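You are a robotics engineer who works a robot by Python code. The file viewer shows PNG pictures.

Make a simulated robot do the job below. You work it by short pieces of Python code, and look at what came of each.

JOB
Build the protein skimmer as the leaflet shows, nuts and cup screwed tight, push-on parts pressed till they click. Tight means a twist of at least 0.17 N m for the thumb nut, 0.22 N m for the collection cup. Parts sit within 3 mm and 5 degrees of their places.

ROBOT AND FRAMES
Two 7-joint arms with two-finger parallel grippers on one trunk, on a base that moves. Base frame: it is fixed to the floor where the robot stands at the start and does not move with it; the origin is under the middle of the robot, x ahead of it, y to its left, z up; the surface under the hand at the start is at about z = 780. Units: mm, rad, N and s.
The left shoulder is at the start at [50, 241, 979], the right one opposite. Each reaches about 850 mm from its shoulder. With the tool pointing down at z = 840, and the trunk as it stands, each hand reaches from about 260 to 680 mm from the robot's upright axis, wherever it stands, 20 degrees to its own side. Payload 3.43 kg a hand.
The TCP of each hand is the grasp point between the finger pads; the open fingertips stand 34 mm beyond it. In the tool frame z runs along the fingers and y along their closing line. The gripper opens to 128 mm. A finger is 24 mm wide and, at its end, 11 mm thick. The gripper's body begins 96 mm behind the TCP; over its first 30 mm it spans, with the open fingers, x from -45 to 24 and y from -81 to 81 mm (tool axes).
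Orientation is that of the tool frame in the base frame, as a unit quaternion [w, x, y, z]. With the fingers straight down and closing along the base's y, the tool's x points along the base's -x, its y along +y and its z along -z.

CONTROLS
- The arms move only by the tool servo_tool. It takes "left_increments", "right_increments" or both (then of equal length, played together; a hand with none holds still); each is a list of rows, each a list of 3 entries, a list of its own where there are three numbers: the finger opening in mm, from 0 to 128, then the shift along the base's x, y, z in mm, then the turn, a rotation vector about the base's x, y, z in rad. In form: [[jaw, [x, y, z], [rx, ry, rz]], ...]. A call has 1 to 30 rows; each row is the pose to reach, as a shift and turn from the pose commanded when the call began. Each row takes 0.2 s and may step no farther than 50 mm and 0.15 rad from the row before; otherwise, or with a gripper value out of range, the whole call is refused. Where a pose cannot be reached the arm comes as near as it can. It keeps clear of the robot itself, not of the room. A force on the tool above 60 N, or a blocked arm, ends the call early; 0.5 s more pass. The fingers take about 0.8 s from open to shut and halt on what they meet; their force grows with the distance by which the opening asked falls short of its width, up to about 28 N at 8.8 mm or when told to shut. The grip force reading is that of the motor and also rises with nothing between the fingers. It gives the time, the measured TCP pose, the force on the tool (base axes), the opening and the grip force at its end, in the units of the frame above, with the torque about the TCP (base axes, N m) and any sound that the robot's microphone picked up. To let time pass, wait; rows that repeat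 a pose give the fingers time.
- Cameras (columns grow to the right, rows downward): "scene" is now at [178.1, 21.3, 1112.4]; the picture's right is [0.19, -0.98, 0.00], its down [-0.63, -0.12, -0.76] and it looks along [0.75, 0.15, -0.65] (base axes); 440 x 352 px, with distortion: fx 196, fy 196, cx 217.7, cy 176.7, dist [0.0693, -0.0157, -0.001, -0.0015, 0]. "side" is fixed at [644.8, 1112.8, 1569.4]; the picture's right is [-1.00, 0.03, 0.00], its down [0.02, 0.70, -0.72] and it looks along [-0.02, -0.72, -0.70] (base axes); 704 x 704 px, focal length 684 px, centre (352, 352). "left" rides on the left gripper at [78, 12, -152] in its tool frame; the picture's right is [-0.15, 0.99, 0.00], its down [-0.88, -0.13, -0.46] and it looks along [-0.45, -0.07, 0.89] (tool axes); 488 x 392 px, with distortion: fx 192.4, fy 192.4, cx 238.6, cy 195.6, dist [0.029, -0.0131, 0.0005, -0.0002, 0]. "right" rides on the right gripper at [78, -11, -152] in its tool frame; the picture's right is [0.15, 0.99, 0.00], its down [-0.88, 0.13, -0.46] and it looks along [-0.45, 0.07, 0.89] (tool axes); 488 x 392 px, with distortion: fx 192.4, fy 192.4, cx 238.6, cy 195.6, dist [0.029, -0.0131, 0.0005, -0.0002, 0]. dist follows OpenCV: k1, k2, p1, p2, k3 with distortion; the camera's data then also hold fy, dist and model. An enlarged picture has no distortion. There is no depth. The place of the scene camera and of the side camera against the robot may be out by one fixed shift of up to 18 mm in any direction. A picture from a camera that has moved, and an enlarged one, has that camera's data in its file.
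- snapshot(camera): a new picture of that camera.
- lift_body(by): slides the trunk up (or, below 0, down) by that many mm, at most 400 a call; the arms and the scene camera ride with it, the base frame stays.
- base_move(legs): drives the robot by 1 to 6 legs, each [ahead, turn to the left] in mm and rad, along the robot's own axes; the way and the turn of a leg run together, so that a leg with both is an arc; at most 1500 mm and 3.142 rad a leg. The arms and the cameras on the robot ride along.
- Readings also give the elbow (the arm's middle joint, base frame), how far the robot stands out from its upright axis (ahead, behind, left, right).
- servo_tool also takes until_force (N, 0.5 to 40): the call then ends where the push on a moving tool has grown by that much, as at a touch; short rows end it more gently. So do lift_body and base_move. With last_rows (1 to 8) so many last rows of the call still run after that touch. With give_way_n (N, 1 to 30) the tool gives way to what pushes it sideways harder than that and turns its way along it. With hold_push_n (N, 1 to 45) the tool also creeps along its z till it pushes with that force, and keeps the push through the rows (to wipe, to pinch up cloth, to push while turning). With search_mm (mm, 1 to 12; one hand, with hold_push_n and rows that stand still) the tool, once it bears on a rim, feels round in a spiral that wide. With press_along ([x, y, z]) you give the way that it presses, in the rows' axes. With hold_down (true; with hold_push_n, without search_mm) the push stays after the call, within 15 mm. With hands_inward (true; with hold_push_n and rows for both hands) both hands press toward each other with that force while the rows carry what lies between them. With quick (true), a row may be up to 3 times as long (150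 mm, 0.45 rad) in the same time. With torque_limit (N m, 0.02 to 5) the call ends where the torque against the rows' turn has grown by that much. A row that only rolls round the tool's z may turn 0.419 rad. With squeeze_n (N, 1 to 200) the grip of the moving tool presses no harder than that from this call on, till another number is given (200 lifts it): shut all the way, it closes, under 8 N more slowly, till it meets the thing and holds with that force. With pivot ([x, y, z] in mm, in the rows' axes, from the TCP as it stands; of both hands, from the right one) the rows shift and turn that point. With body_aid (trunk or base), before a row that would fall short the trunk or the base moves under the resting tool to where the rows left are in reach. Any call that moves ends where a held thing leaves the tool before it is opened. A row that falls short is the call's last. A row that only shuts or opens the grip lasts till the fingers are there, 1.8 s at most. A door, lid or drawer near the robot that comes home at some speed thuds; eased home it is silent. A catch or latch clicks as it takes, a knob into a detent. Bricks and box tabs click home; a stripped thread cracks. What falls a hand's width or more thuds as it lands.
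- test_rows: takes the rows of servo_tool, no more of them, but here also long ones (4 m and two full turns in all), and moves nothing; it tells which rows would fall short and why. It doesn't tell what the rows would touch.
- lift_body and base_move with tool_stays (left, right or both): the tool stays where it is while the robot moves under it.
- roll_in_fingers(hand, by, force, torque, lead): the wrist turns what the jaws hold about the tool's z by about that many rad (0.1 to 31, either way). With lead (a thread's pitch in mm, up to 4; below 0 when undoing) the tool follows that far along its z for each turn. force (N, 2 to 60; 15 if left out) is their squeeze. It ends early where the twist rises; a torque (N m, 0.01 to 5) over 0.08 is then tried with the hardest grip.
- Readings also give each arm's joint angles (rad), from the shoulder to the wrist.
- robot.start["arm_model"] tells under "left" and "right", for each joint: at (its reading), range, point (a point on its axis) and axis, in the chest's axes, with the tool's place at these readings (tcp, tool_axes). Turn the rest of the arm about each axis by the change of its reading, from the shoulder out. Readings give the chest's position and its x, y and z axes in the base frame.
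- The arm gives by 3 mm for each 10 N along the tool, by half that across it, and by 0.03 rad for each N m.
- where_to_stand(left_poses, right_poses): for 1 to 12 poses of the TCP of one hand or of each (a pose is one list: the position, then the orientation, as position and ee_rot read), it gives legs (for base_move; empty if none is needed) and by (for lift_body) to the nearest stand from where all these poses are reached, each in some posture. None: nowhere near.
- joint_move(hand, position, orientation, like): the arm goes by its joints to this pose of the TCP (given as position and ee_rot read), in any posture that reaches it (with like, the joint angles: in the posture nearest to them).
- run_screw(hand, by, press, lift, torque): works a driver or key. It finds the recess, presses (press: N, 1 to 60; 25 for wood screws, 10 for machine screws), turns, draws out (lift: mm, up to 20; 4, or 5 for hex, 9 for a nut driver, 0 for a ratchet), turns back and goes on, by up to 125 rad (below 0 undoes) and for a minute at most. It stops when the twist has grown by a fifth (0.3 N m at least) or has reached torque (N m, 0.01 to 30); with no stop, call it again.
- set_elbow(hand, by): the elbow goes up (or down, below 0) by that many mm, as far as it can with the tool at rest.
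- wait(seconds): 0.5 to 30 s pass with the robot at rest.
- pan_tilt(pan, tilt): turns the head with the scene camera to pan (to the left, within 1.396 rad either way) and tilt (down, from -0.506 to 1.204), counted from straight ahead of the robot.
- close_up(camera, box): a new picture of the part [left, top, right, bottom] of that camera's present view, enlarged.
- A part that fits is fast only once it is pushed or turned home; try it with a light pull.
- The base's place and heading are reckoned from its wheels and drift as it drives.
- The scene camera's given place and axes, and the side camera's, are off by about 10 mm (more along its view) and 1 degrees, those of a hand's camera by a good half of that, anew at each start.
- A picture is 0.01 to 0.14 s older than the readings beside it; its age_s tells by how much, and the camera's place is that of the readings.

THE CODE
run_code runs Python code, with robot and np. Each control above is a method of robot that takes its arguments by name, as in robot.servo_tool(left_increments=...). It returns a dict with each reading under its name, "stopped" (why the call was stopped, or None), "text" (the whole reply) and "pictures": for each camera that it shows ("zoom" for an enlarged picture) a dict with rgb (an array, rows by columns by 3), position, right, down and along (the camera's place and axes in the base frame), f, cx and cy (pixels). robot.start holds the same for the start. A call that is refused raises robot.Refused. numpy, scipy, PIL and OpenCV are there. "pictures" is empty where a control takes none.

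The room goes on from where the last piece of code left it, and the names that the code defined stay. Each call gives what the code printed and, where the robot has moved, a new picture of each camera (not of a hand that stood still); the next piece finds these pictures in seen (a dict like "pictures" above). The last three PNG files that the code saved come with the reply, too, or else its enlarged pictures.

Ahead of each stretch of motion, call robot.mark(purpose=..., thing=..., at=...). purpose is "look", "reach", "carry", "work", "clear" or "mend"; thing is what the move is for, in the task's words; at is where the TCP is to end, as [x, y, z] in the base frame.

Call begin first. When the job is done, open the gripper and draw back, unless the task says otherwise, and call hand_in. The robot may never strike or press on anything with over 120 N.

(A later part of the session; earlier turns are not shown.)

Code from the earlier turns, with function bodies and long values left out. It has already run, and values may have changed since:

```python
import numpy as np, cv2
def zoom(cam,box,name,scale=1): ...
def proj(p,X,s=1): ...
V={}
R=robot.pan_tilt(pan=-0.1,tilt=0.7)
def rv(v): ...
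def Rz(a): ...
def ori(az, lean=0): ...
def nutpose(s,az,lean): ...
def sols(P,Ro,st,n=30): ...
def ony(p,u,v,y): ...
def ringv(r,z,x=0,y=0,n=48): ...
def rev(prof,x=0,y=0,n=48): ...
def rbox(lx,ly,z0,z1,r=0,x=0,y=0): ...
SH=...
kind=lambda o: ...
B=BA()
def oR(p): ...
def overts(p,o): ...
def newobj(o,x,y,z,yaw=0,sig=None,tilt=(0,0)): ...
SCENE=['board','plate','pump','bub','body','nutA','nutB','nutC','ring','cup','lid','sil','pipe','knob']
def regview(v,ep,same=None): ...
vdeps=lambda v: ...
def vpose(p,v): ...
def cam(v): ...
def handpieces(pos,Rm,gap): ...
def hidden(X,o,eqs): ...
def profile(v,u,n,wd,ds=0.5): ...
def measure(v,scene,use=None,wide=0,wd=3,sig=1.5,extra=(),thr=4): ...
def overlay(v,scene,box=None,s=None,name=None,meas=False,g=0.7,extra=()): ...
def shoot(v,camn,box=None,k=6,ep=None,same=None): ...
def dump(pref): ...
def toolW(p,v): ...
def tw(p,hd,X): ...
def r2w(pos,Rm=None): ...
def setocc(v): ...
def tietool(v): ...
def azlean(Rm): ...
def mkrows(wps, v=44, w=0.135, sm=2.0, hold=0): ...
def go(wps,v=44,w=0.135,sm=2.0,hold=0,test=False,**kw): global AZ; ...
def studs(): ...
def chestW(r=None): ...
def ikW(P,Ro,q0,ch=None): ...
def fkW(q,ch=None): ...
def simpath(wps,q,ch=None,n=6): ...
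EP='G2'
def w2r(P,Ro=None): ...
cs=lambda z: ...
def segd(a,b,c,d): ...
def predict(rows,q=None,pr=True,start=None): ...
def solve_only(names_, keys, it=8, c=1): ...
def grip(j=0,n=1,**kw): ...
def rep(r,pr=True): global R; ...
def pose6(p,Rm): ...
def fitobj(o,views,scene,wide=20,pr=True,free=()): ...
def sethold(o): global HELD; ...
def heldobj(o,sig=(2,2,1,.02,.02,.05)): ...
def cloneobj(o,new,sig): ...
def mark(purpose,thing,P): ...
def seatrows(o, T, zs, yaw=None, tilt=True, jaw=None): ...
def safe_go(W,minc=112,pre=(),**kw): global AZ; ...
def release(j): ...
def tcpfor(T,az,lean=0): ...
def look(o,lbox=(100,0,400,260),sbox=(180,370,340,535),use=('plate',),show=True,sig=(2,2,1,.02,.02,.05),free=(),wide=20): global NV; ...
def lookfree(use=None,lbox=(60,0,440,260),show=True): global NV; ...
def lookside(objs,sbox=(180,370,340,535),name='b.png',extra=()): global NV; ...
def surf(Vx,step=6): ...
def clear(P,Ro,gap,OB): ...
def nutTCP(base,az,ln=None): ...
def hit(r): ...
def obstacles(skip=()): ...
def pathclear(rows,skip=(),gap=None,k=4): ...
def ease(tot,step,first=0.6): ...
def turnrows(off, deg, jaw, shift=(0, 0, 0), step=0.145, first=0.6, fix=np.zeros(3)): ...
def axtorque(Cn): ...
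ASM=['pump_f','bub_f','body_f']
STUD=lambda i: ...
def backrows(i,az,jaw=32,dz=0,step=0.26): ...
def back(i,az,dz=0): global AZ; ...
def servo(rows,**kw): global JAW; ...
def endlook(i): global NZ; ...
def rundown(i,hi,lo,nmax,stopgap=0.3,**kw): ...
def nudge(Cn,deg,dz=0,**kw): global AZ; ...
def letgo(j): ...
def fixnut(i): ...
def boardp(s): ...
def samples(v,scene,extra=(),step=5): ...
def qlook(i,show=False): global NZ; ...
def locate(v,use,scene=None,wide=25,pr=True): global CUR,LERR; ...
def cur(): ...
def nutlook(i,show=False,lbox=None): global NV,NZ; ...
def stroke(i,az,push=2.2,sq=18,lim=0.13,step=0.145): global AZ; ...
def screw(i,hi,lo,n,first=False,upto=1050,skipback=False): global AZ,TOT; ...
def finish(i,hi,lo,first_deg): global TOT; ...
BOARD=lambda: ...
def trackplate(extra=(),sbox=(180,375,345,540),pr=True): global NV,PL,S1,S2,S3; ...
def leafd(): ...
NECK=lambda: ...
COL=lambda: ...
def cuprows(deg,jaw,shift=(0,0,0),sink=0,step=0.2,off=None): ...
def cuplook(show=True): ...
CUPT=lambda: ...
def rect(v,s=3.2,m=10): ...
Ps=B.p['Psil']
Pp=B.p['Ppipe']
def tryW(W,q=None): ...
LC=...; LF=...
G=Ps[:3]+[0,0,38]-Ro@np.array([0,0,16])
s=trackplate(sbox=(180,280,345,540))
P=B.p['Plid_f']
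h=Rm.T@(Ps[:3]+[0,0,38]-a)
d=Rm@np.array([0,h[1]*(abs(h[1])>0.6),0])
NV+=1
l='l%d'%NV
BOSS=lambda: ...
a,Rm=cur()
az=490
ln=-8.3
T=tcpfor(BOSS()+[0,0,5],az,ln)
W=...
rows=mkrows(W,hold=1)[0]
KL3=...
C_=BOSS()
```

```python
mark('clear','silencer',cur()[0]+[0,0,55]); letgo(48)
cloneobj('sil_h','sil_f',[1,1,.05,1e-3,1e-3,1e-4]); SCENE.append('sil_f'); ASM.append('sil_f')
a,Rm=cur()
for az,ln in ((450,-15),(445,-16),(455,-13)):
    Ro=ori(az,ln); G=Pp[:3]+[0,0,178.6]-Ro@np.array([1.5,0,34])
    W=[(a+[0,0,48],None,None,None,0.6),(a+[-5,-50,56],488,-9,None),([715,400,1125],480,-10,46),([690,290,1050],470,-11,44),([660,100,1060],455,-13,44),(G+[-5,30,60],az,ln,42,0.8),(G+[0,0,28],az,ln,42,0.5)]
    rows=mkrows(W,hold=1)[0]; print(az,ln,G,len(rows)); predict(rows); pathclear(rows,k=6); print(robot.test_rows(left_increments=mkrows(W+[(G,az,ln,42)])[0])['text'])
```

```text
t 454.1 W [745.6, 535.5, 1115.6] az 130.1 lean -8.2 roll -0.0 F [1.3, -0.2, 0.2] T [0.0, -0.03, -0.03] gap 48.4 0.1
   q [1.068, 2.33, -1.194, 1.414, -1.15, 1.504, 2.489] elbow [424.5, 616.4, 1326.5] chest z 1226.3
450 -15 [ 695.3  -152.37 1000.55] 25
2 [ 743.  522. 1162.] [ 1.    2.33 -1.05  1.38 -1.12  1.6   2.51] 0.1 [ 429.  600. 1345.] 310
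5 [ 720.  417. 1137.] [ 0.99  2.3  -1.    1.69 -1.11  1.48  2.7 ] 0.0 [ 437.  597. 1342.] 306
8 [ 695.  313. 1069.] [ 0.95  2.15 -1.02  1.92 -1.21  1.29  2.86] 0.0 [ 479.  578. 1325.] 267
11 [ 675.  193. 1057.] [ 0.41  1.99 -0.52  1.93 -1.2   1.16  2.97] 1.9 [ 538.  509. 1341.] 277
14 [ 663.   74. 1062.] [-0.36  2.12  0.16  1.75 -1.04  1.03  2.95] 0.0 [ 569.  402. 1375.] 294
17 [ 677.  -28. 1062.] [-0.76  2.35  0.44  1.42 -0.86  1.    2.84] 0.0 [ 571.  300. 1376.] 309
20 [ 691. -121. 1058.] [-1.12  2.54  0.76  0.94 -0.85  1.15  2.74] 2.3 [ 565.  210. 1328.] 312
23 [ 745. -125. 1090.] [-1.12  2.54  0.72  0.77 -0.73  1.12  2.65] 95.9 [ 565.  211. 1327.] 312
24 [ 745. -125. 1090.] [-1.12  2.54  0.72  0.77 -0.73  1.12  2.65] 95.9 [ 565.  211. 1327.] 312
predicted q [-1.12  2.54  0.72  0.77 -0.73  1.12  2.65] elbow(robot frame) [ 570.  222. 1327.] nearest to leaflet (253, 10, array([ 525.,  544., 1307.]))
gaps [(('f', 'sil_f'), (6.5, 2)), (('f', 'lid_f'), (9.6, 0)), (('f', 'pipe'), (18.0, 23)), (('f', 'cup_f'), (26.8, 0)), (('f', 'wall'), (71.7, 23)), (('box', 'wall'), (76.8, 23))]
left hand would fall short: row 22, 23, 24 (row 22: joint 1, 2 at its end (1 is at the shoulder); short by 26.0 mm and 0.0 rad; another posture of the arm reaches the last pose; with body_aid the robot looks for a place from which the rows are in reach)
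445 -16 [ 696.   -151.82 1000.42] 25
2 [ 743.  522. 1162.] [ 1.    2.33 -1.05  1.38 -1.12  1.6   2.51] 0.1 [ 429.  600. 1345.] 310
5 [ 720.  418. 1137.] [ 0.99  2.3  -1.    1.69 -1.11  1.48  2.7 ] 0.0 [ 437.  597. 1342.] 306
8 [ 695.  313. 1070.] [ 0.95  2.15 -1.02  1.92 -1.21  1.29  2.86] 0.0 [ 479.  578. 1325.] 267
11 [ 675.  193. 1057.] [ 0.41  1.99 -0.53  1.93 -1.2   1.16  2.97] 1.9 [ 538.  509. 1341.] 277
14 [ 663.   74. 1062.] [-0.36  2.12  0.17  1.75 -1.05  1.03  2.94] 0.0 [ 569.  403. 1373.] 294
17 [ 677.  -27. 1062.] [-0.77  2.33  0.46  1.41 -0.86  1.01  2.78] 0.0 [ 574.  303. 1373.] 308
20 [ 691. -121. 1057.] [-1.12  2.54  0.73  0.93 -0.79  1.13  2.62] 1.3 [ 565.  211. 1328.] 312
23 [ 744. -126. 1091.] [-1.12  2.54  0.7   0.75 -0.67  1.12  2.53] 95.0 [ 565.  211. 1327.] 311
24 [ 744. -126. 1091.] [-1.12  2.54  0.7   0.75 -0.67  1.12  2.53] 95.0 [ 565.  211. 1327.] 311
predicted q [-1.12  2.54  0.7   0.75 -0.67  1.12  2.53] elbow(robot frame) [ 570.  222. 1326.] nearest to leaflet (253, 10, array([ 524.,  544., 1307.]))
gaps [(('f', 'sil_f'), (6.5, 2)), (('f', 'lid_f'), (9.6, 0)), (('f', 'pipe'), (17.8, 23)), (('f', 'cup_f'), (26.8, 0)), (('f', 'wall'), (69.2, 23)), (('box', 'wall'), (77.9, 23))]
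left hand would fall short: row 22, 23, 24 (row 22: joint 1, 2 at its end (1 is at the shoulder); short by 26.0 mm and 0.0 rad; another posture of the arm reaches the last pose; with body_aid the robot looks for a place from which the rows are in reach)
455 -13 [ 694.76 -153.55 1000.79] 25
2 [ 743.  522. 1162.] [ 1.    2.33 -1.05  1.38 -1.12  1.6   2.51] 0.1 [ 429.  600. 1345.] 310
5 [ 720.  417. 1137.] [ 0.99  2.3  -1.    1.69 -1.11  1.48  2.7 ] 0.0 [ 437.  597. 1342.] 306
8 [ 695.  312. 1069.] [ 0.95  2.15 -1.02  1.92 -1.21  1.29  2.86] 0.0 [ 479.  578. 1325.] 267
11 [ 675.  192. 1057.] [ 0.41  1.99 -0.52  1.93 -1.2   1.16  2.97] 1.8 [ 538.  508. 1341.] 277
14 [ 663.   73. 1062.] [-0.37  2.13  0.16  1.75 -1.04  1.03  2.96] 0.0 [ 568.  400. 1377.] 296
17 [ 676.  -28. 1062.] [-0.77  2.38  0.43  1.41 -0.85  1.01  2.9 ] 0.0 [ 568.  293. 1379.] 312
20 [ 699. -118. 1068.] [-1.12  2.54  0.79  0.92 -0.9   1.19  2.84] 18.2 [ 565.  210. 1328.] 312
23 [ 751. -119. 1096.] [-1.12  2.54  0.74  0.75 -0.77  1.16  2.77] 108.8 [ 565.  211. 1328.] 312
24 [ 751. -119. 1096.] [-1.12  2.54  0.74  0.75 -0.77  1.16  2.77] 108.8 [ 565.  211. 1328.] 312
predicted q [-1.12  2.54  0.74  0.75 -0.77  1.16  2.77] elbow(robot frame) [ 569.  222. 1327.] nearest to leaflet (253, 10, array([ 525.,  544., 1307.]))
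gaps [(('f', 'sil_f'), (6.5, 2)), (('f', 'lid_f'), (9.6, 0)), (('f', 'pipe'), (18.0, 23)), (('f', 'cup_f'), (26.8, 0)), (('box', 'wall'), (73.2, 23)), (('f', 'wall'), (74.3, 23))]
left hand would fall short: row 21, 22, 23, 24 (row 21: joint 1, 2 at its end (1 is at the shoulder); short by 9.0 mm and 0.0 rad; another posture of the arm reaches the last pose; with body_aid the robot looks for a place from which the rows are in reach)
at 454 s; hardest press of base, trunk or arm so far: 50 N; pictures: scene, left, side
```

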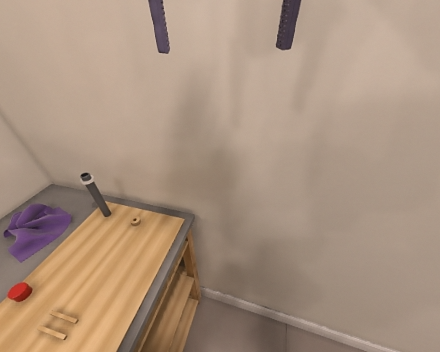

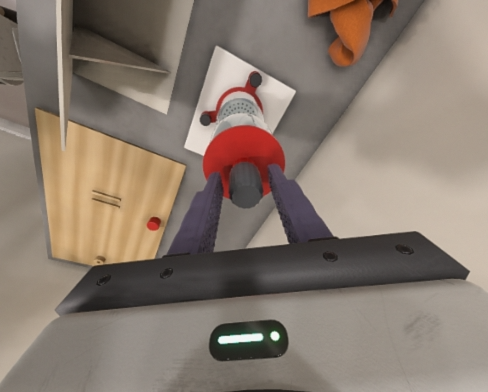

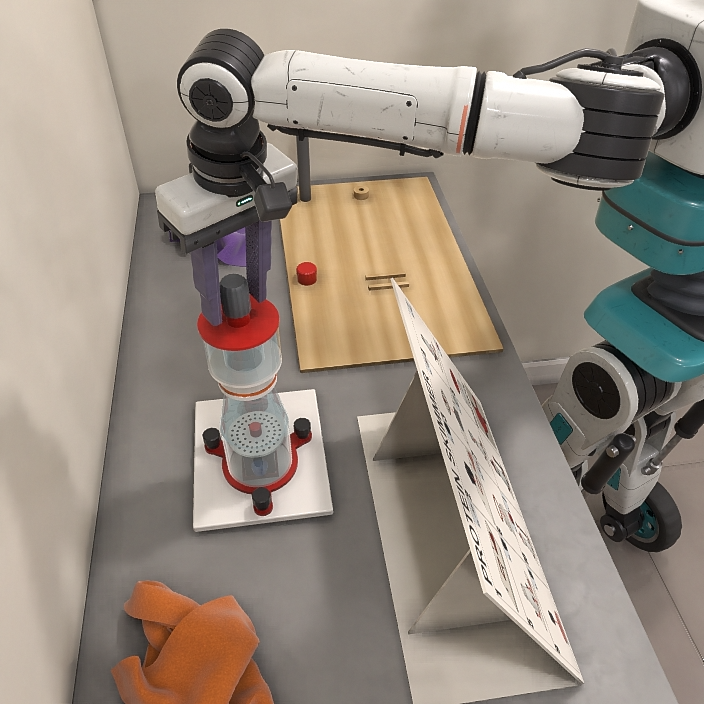

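```python
def sim(rows,q=None):
    q=np.array(R['left_joint angles']) if q is None else q; p0,R0=fkW(q)[:2]; Rg=Rz(B.p[EP][3]); last=np.zeros(6); Q=[];worst=1e9;em=0
    for j,d,r_ in rows:
        nw=np.r_[d,r_]
        for t in (.34,.67,1):
            x=last+(nw-last)*t; q,e=ikW(p0+Rg@x[:3],rv(Rg@x[3:])@R0,q)
        last=nw; pts=fkW(q)[2]; worst=min(worst,segd(pts[1],pts[3],LC,LF),segd(pts[3],pts[5],LC,LF)); Q.append(q); em=max(em,e)
    Q=np.array(Q); return 'n %d j1min %.2f j6max %.2f j7max %.2f j4min %.2f leaf %.0f err %.1f'%(len(rows),Q[:,0].min(),Q[:,5].max(),Q[:,6].max(),Q[:,3].min(),worst,em),Q[-1]
az,ln=447,-15; Ro=ori(az,ln); G=Pp[:3]+[0,0,178.6]-Ro@np.array([1.5,0,34])
for mid in ([([715,400,1115],465,-3,46),([685,290,1035],450,0,44),([655,110,1035],440,-3,44)],
            [([715,400,1105],465,-3,46),([685,290,1015],450,0,44),([655,110,1030],440,-3,44)],
            [([715,400,1115],465,-5,46),([685,290,1025],450,-3,44),([655,110,1020],440,-5,44)],
            [([715,400,1115],465,-3,46),([695,280,1050],450,0,44),([670,110,1035],440,-3,44)]):
    W=[(a+[0,0,54],None,None,None,0.6),(a+[-5,-50,62],485,-7,None)]+mid+[(G+[-8,45,55],az,ln,42,0.8),(G+[0,0,28],az,ln,42,0.5)]
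    rows=mkrows(W,hold=1)[0]; print(*sim(rows)); pathclear(rows,k=4); print(robot.test_rows(left_increments=mkrows(W+[(G,az,ln,42)])[0])['text'])
```

```text
n 25 j1min 0.76 j6max 1.89 j7max 2.86 j4min 0.67 leaf 141 err 0.3 [ 1.39  0.48 -0.81  0.67 -2.09  1.61  2.64]
gaps [(('f', 'sil_f'), (6.9, 0)), (('f', 'lid_f'), (9.6, 0)), (('f', 'pipe'), (17.9, 23)), (('f', 'cup_f'), (27.2, 0))]
every row is in reach
n 26 j1min 0.80 j6max 1.85 j7max 2.86 j4min 0.67 leaf 143 err 0.3 [ 1.4   0.49 -0.85  0.67 -2.06  1.59  2.65]
gaps [(('f', 'sil_f'), (6.9, 0)), (('f', 'lid_f'), (9.6, 0)), (('f', 'pipe'), (17.9, 24)), (('f', 'cup_f'), (26.7, 0))]
every row is in reach
n 25 j1min 0.82 j6max 1.80 j7max 2.86 j4min 0.67 leaf 143 err 0.3 [ 1.41  0.49 -0.88  0.67 -2.03  1.59  2.65]
gaps [(('f', 'sil_f'), (6.9, 0)), (('f', 'lid_f'), (9.6, 0)), (('f', 'pipe'), (17.9, 23)), (('f', 'cup_f'), (27.2, 0))]
every row is in reach
n 25 j1min 0.73 j6max 1.90 j7max 2.82 j4min 0.67 leaf 137 err 0.3 [ 1.39  0.47 -0.78  0.67 -2.12  1.61  2.64]
gaps [(('f', 'sil_f'), (6.9, 0)), (('f', 'lid_f'), (9.6, 0)), (('f', 'pipe'), (17.9, 23)), (('f', 'cup_f'), (27.0, 0))]
every row is in reach
at 454 s; hardest press of base, trunk or arm so far: 50 N; pictures: scene, side
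```

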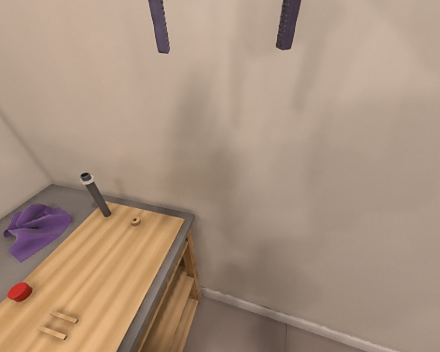

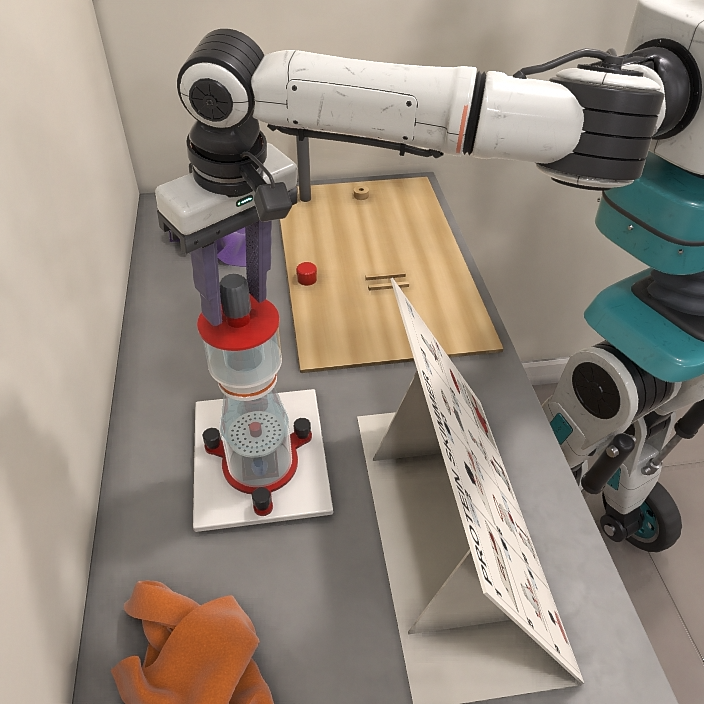

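```python
mark('reach','standpipe',G)
W=[(a+[0,0,56],None,None,None,0.55),(a+[-5,-50,64],485,-7,None),([715,400,1115],463,-5,46),([685,290,1022],446,-3,44),([657,90,1022],436,-5,44)]
assert pathclear(mkrows(W)[0])>6
safe_go(W,minc=125)
q=R['left_joint angles']; assert q[0]>0.3 and q[1]<1.5
W=[(G+[-8,45,55],az,ln,42,0.8),(G+[0,0,28],az,ln,42,0.5)]
assert pathclear(mkrows(W)[0])>12
safe_go(W,hold=1)
l=lookfree(use=BOARD(),lbox=(40,0,440,260)); a,Rm=cur(); print('stub in tool',Rm.T@(Pp[:3]+[0,0,178.6]-a),a-G)
s=trackplate(sbox=(180,262,345,540))
for o in ('lid_f','sil_f'):
    P=B.p['P'+o]; newobj(o,P[0],P[1],1053.06 if o=='lid_f' else 1063.93,P[5],[2,2,.05,1e-3,1e-3,1e-4]); fitobj(o,[s],SCENE,wide=8)
overlay(s,SCENE,name='b.png')
```

```text
gaps [(('f', 'sil_f'), (6.9, 0)), (('f', 'lid_f'), (9.6, 0)), (('f', 'cup_f'), (26.2, 0))]
17 rows; leaflet distance 144 ik 0.3 pred q [ 0.99  1.24 -0.74  1.72 -1.69  1.78  2.78] every row is in reach
t 457.9 W [657.0, 89.5, 1022.8] az 76.5 lean -5.0 roll -0.0 F [0.0, -0.2, -0.3] T [-0.02, 0.01, -0.01] gap 45.5 0.0
   q [0.993, 1.236, -0.75, 1.712, -1.686, 1.777, 2.782] elbow [605.6, 406.0, 1176.4] chest z 1227.3
gaps [(('f', 'pipe'), (17.9, 10)), (('f', 'wall'), (70.2, 10)), (('box', 'wall'), (75.9, 10)), (('palm', 'wall'), (85.6, 10))]
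12 rows; leaflet distance 147 ik 0.3 pred q [ 1.42  0.49 -0.89  0.66 -2.02  1.58  2.64] every row is in reach
t 460.6 W [692.5, -157.2, 1027.7] az 86.5 lean -15.2 roll 0.1 F [0.3, 0.2, 0.0] T [-0.01, 0.01, 0.05] gap 42.3 0.0
   q [1.412, 0.485, -0.89, 0.661, -2.021, 1.578, 2.644] elbow [560.4, 172.8, 1196.8] chest z 1227.3
l142 tool [ 692.95 -156.64 1026.44] az 86.48 lean -15.11 roll -0.02 minus expected [ 0.22 -1.68 -0.89] [0.1  0.11 0.03] [(0.7, ('l142', 'pipe')), (0.3, ('l142', 'board'))]
stub in tool [12.59  2.57 57.84] [-2.74 -4.27 25.89]
plate [745.56 536.17] 96.79 moved [ 0.   -0.01] 0.00
lid_f [ 745.66  536.29 1053.07] [ 0.04  0.01 10.7 ] sd [0.04 0.07 0.05] [(0.4, ('s143', 'lid_f'))]
sil_f [ 745.68  536.19 1063.95] [ 0.02  0.02 72.39] sd [0.04 0.09 0.05] [(0.9, ('s143', 'sil_f'))]
at 461 s; hardest press of base, trunk or arm so far: 50 N; pictures: scene, left, side, a.png, b.png
```

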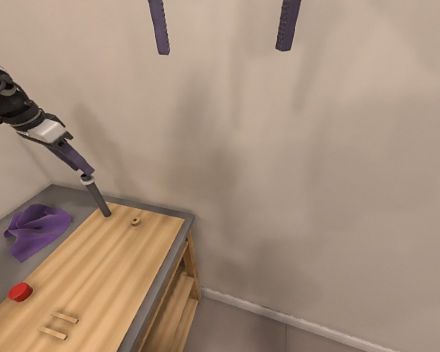

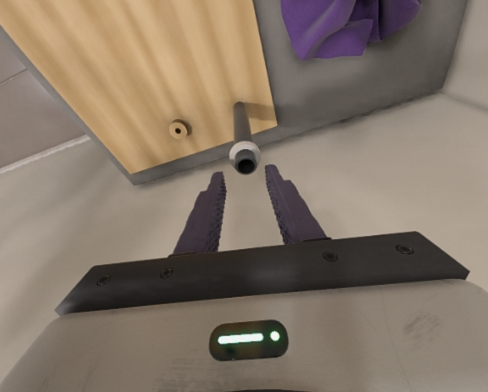

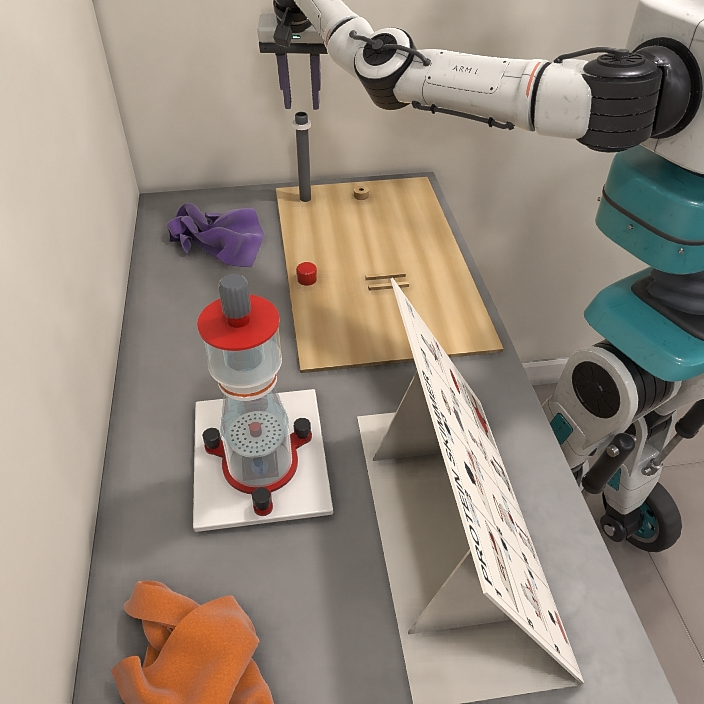

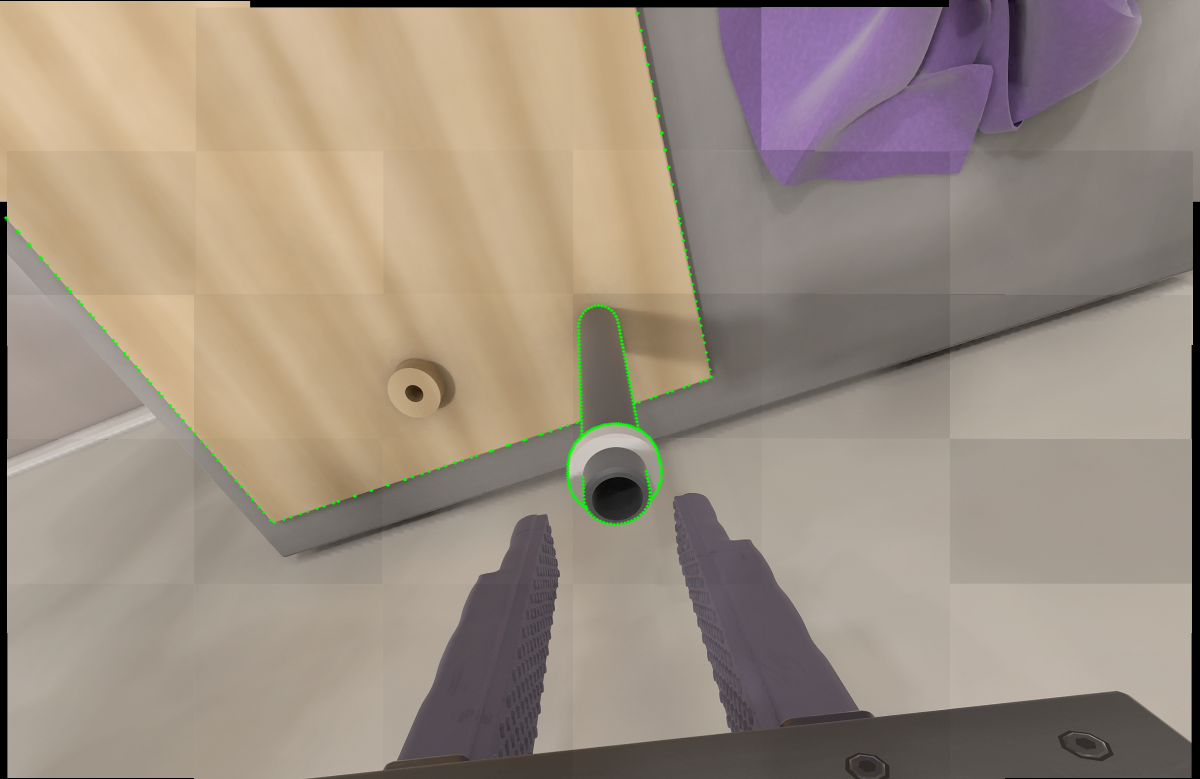

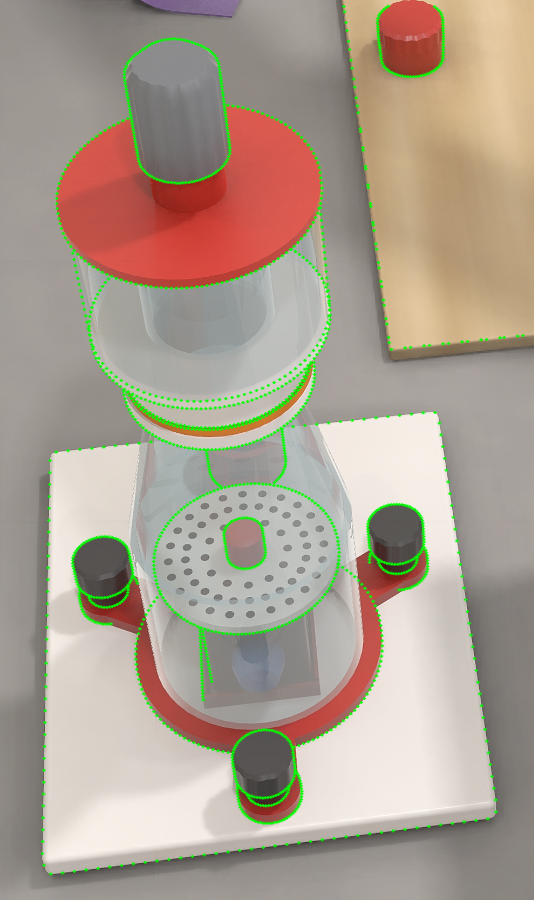

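```python
go([(G+[-0.3,-0.4,18],az,ln,None),(G+[-0.3,-0.4,0],az,ln,None)],v=10,hold=1)
l=lookfree(use=BOARD(),lbox=(40,0,440,260),show=False); a,Rm=cur(); h=Rm.T@(Pp[:3]+[0,0,178.6]-a); print('stub in tool',h,a-G)
overlay(l,SCENE,box='pipe',name='a.png'); z=zoom('scene',[50,140,123,199],'b.png',2)
```

```text
t 461.8 W [697.7, -152.3, 1000.9] az 87.0 lean -15.0 roll 0.0 F [0.2, -0.6, 0.0] T [0.03, 0.0, 0.01] gap 42.3 0.2
   q [1.356, 0.51, -0.89, 0.693, -2.018, 1.536, 2.651] elbow [561.4, 180.4, 1180.8] chest z 1227.3
l144 tool [ 697.   -151.    999.57] az 86.99 lean -15.09 roll 0.04 minus expected [-0.66 -1.31 -1.25] [-0.06 -0.03 -0.03] [(0.7, ('l144', 'pipe')), (0.1, ('l144', 'board'))]
stub in tool [-0.1  -1.26 33.42] [ 1.31  1.38 -0.98]
at 462 s; hardest press of base, trunk or arm so far: 50 N; pictures: scene, left, side, a.png, b.png
```

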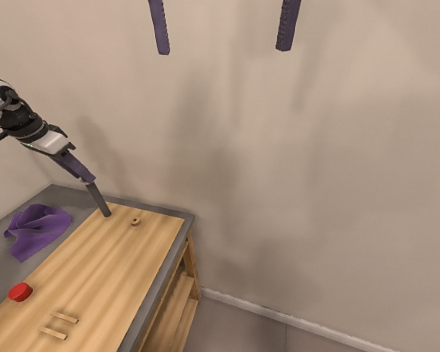

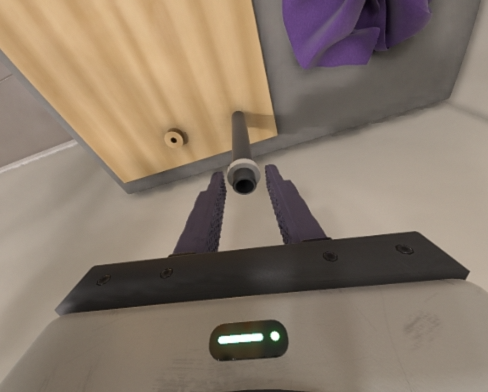

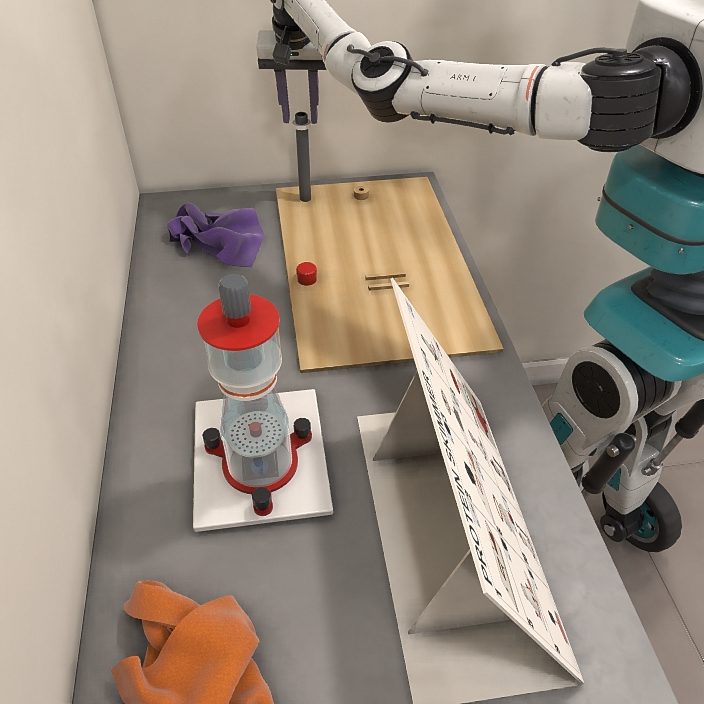

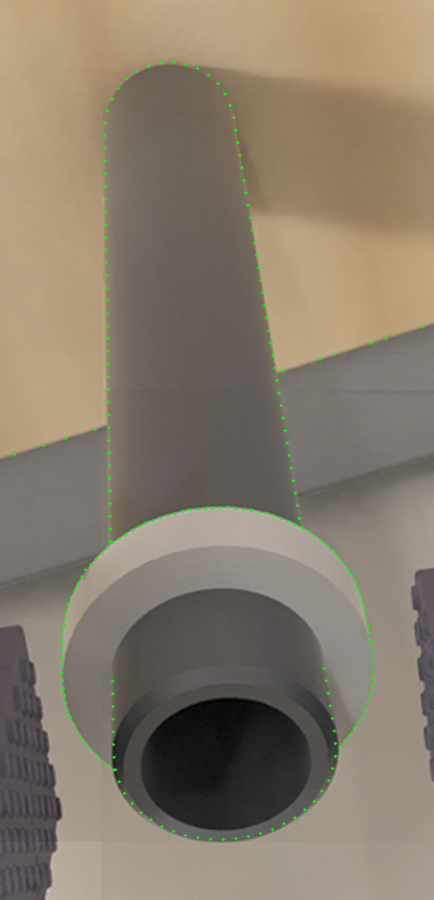

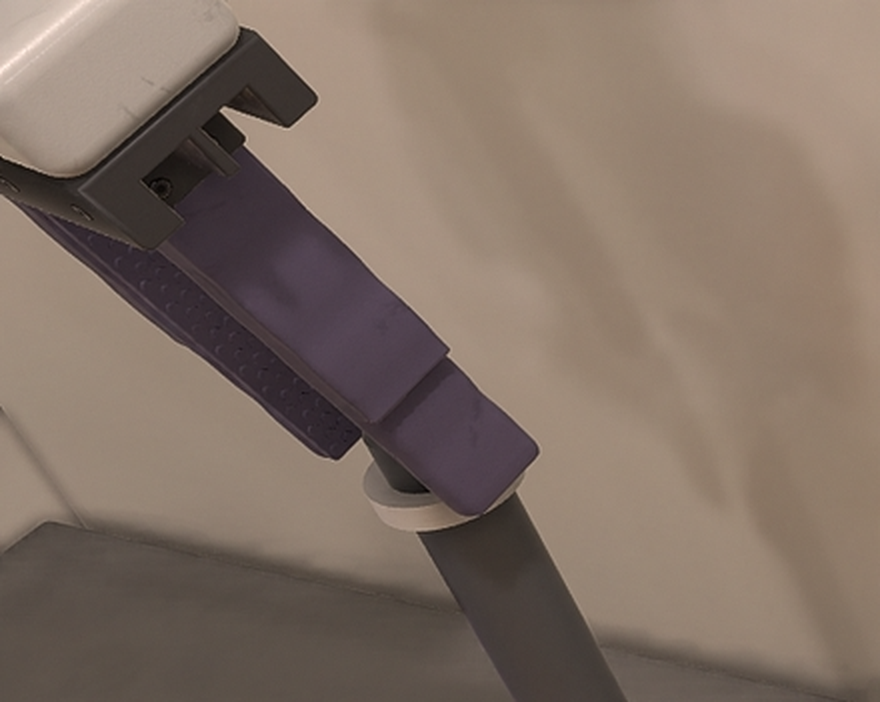

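```python
d=(Rz(B.p[EP][3]).T@np.array([-1.0,0,1.2])).round(2).tolist()
servo([[42,d,[0,0,0]],[0,d,[0,0,0]],[0,d,[0,0,0]]],squeeze_n=200)
SCENE.remove('pipe'); cloneobj('pipe','pipe_h',[1,1,.2,.01,.01,1e-4])
NV+=1; l='l%d'%NV; shoot(l,'left',(40,0,440,260)); locate(l,BOARD()+['pipe_h'],SCENE+['pipe_h'])
s='s%d'%NV; shoot(s,'side',[245,95,362,212]); V[s]['occ']=V[l]['occ']
fitobj('pipe_h',[l,s],SCENE,wide=6); sethold('pipe_h'); overlay(l,SCENE+['pipe_h'],box='pipe_h',name='a.png'); overlay(s,SCENE+['pipe_h'],name='b.png')
```

```text
t 462.9 W [697.1, -150.4, 1001.9] az 87.0 lean -15.0 roll 0.2 F [0.9, 0.6, -0.5] T [0.01, -0.01, 0.06] gap 23.5 28.5
   q [1.356, 0.51, -0.89, 0.696, -2.018, 1.539, 2.655] elbow [561.4, 180.4, 1180.8] chest z 1227.3
   >> left_mean force: [0.35, 0.23, -0.01]
l145 tool [ 695.94 -150.91 1001.3 ] az 87.05 lean -15.11 roll 0.20 minus expected [-1.   -2.19 -0.25] [-0.08 -0.02  0.01] [(0.9, ('l145', 'pipe_h')), (0.2, ('l145', 'board'))]
pipe_h [ 695.25 -159.54  789.13] [-0.01  0.13  0.  ] sd [0.05 0.13 0.1 ] [(0.9, ('l145', 'pipe_h')), (0.6, ('s145', 'pipe_h'))]
in tool [ 46.96  -0.97 207.08] axis [-0.26, 0.006, -0.966]
at 463 s; hardest press of base, trunk or arm so far: 50 N; pictures: scene, left, side, a.png, b.png
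```

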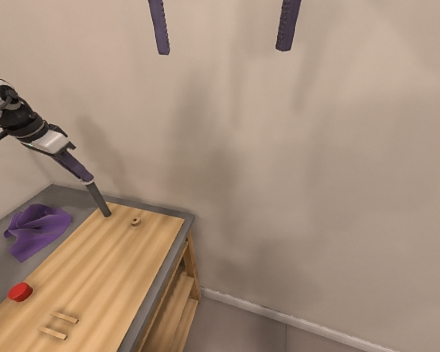

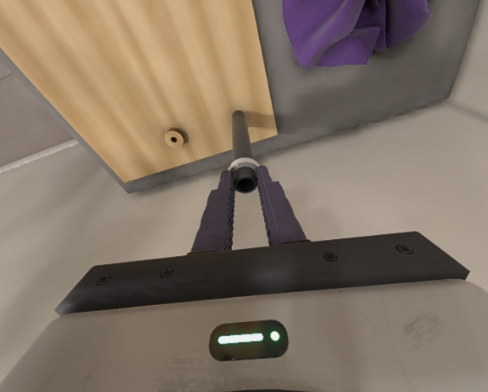

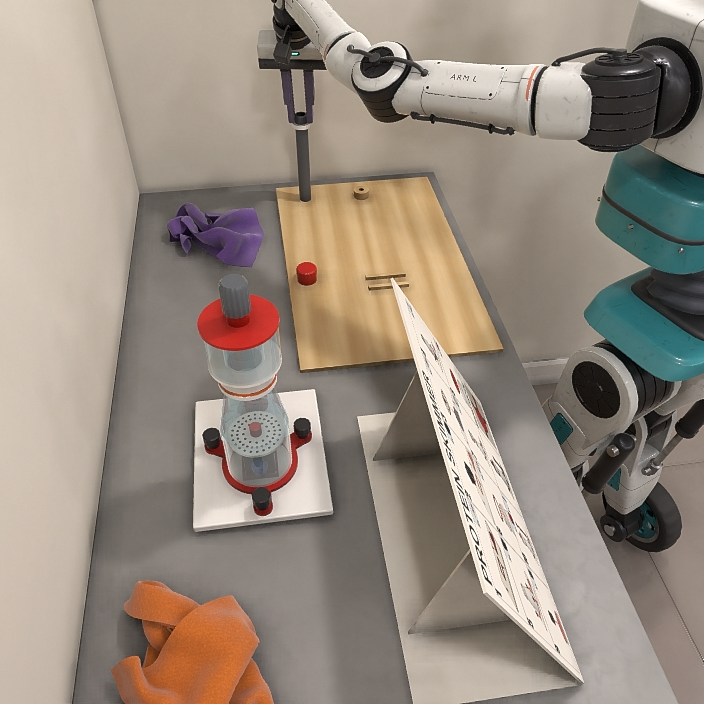

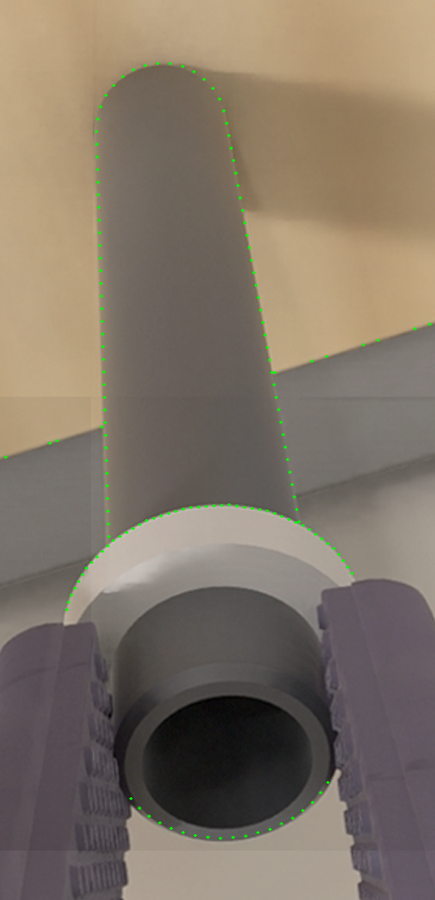

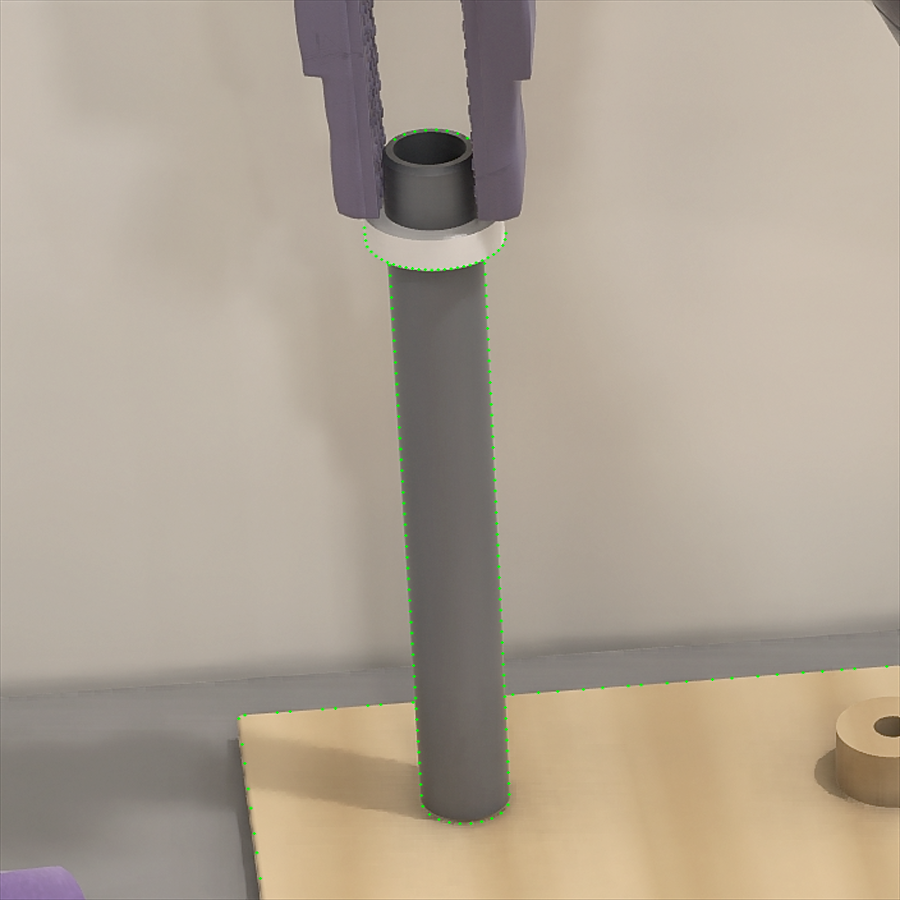

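```python
SOCK=lambda:B.p['Pplate'][:3]+Rz(B.p['Pplate'][5])@np.array([B.p['Splate'][9],0,B.p['Splate'][8]])
print(SOCK()); OB=obstacles(()); ln=-15.1; a,Rm=cur()
for az in (380,360,345,330,300):
    T=tcpfor(SOCK()-[0,0,24],az,ln); print(az,T,clear(T,ori(az,ln),42,OB)[:4])
for az in (345,):
    T=tcpfor(SOCK()+[0,0,7],az,ln)
    for mid in ([(a+[-10,60,55],440,ln,None),([665,110,1065],410,ln,None),([700,290,1065],365,ln,None)],[(a+[-10,60,55],440,ln,None),([650,110,1065],395,ln,None),([690,290,1065],355,ln,None)],[(a+[-10,60,55],443,ln,None),([680,110,1065],425,ln,None),([715,290,1065],375,ln,None)]):
        W=[(a+[0,0,18],None,None,None,0.35)]+mid+[(T+[-8,-25,20],az+2,ln,None,0.8),(T+[0,0,9],az,ln,None,0.4),(T,az,ln,None,0.2)]
        rows=mkrows(W,hold=1,v=38)[0]; print(*sim(rows)); pathclear(rows,k=4); print(robot.test_rows(left_increments=rows)['text'])
```

```text
[758.34 428.78 819.22]
380 [ 766.77  430.82 1007.38] [(('f', 'lid_f'), 22.3), (('f', 'cup_f'), 24.5), (('palm', 'sil_f'), 27.6), (('palm', 'lid_f'), 29.1)]
360 [ 766.96  427.81 1007.38] [(('f', 'lid_f'), 26.6), (('f', 'cup_f'), 27.1), (('palm', 'lid_f'), 31.3), (('palm', 'sil_f'), 34.6)]
345 [ 766.41  425.62 1007.38] [(('f', 'cup_f'), 29.4), (('f', 'lid_f'), 30.5), (('palm', 'lid_f'), 36.8), (('f', 'body_f'), 37.6)]
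330 [ 765.32  423.63 1007.38] [(('f', 'cup_f'), 33.0), (('f', 'lid_f'), 36.6), (('palm', 'lid_f'), 40.0), (('f', 'body_f'), 41.1)]
300 [ 761.81  420.84 1007.38] [(('f', 'cup_f'), 44.5), (('f', 'body_f'), 61.4)]
n 25 j1min 0.80 j6max 1.82 j7max 2.67 j4min 0.70 leaf 151 err 0.3 [ 0.8   1.83 -0.96  1.18 -1.3   1.77  0.2 ]
gaps [(('palm', 'sil_f'), (48.1, 23)), (('f', 'wall'), (75.1, 0)), (('box', 'wall'), (77.7, 0)), (('palm', 'wall'), (87.3, 0))]
every row is in reach
n 25 j1min 0.81 j6max 1.84 j7max 2.67 j4min 0.70 leaf 152 err 0.3 [ 0.81  1.83 -0.97  1.18 -1.3   1.77  0.2 ]
gaps [(('palm', 'sil_f'), (48.1, 23)), (('f', 'wall'), (75.1, 0)), (('box', 'wall'), (77.7, 0)), (('palm', 'wall'), (87.3, 0))]
every row is in reach
n 26 j1min 0.80 j6max 1.83 j7max 2.72 j4min 0.70 leaf 151 err 0.2 [ 0.8   1.83 -0.96  1.18 -1.3   1.77  0.2 ]
gaps [(('palm', 'sil_f'), (48.1, 24)), (('f', 'wall'), (75.1, 0)), (('box', 'wall'), (77.7, 0)), (('palm', 'wall'), (87.3, 0))]
every row is in reach
at 463 s; hardest press of base, trunk or arm so far: 50 N; pictures: scene, side
```

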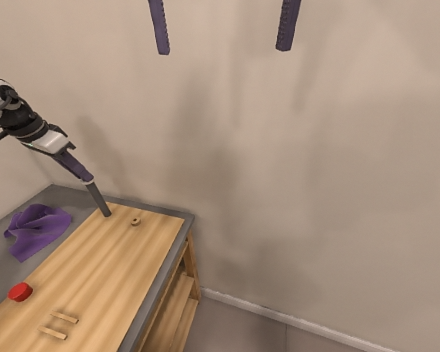

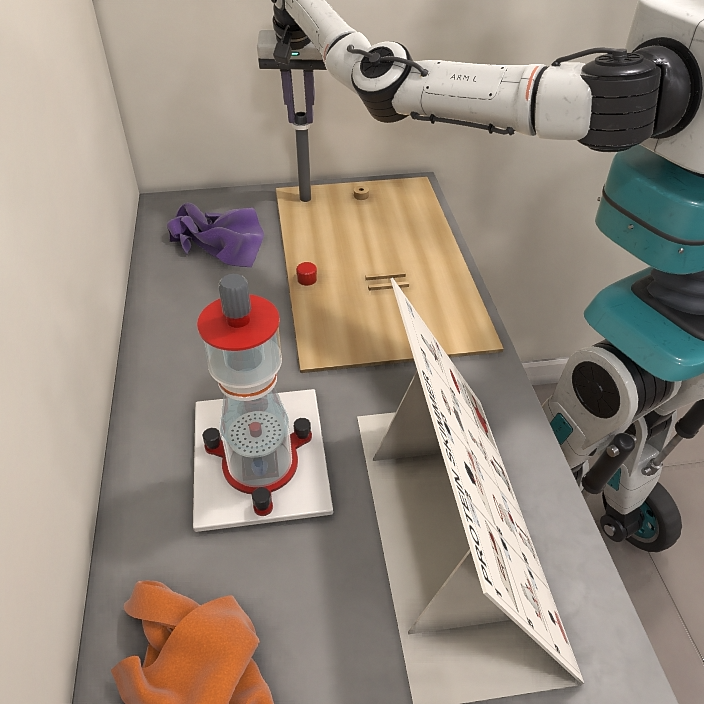

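```python
az=345; T=tcpfor(SOCK()+[0,0,7],az,ln)
W=[(a+[0,0,18],None,None,None,0.35),(a+[-10,60,55],440,ln,None),([665,110,1065],410,ln,None),([700,290,1065],365,ln,None),(T+[-8,-25,20],az+2,ln,None,0.8),(T+[0,0,9],az,ln,None,0.4),(T,az,ln,None,0.2)]
mark('carry','standpipe',tcpfor(SOCK()-[0,0,24],az,ln))
safe_go(W,hold=1,v=38,minc=125)
KL4=dict(sbox=None,lbox=(60,0,440,260),use=('plate','body_f','nut_1','nut_2','nut_3','cup_f','lid_f','board'),wide=12)
vs=look('pipe_h',sig=(3,3,.3,.015,.015,1e-4),**KL4); print(B.p['Ppipe_h'][:3]-SOCK())
u=proj(cam(vs[0]),SOCK())[0]; overlay(vs[0],SCENE+['pipe_h'],box=[u[0]-110,u[1]-90,u[0]+110,u[1]+110],s=4,name='b.png')
z=zoom('side',[200,340,317,457],'c.png')
```

```text
25 rows; leaflet distance 151 ik 0.3 pred q [ 0.8   1.83 -0.96  1.18 -1.3   1.77  0.2 ] every row is in reach
t 468.0 W [766.5, 424.9, 1039.5] az -14.9 lean -15.3 roll 0.1 F [-0.3, 0.6, 0.9] T [-0.01, -0.02, 0.0] gap 23.4 28.0
   q [0.817, 1.827, -0.962, 1.171, -1.306, 1.784, 0.199] elbow [547.7, 534.7, 1278.4] chest z 1226.9
l146 tool [ 767.01  426.85 1039.24] az -15.06 lean -15.21 roll 0.03 minus expected [ 0.26  0.08 -0.22] [ 0.08 -0.08 -0.14] [(1.0, ('l146', 'lid_f')), (1.0, ('l146', 'nut_1')), (0.8, ('l146', 'nut_3')), (0.7, ('l146', 'cup_f'))]
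pipe_h [758.68 427.91 827.36] [  -0.4    -0.21 -102.11] sd [0.3  0.11 0.21] [(0.7, ('l146', 'pipe_h'))]
in tool [ 47.56   1.04 206.64] axis [-0.268, -0.005, -0.964]
[ 0.33 -0.87  8.15]
at 468 s; hardest press of base, trunk or arm so far: 50 N; pictures: scene, left, side, a.png, b.png, c.png
```

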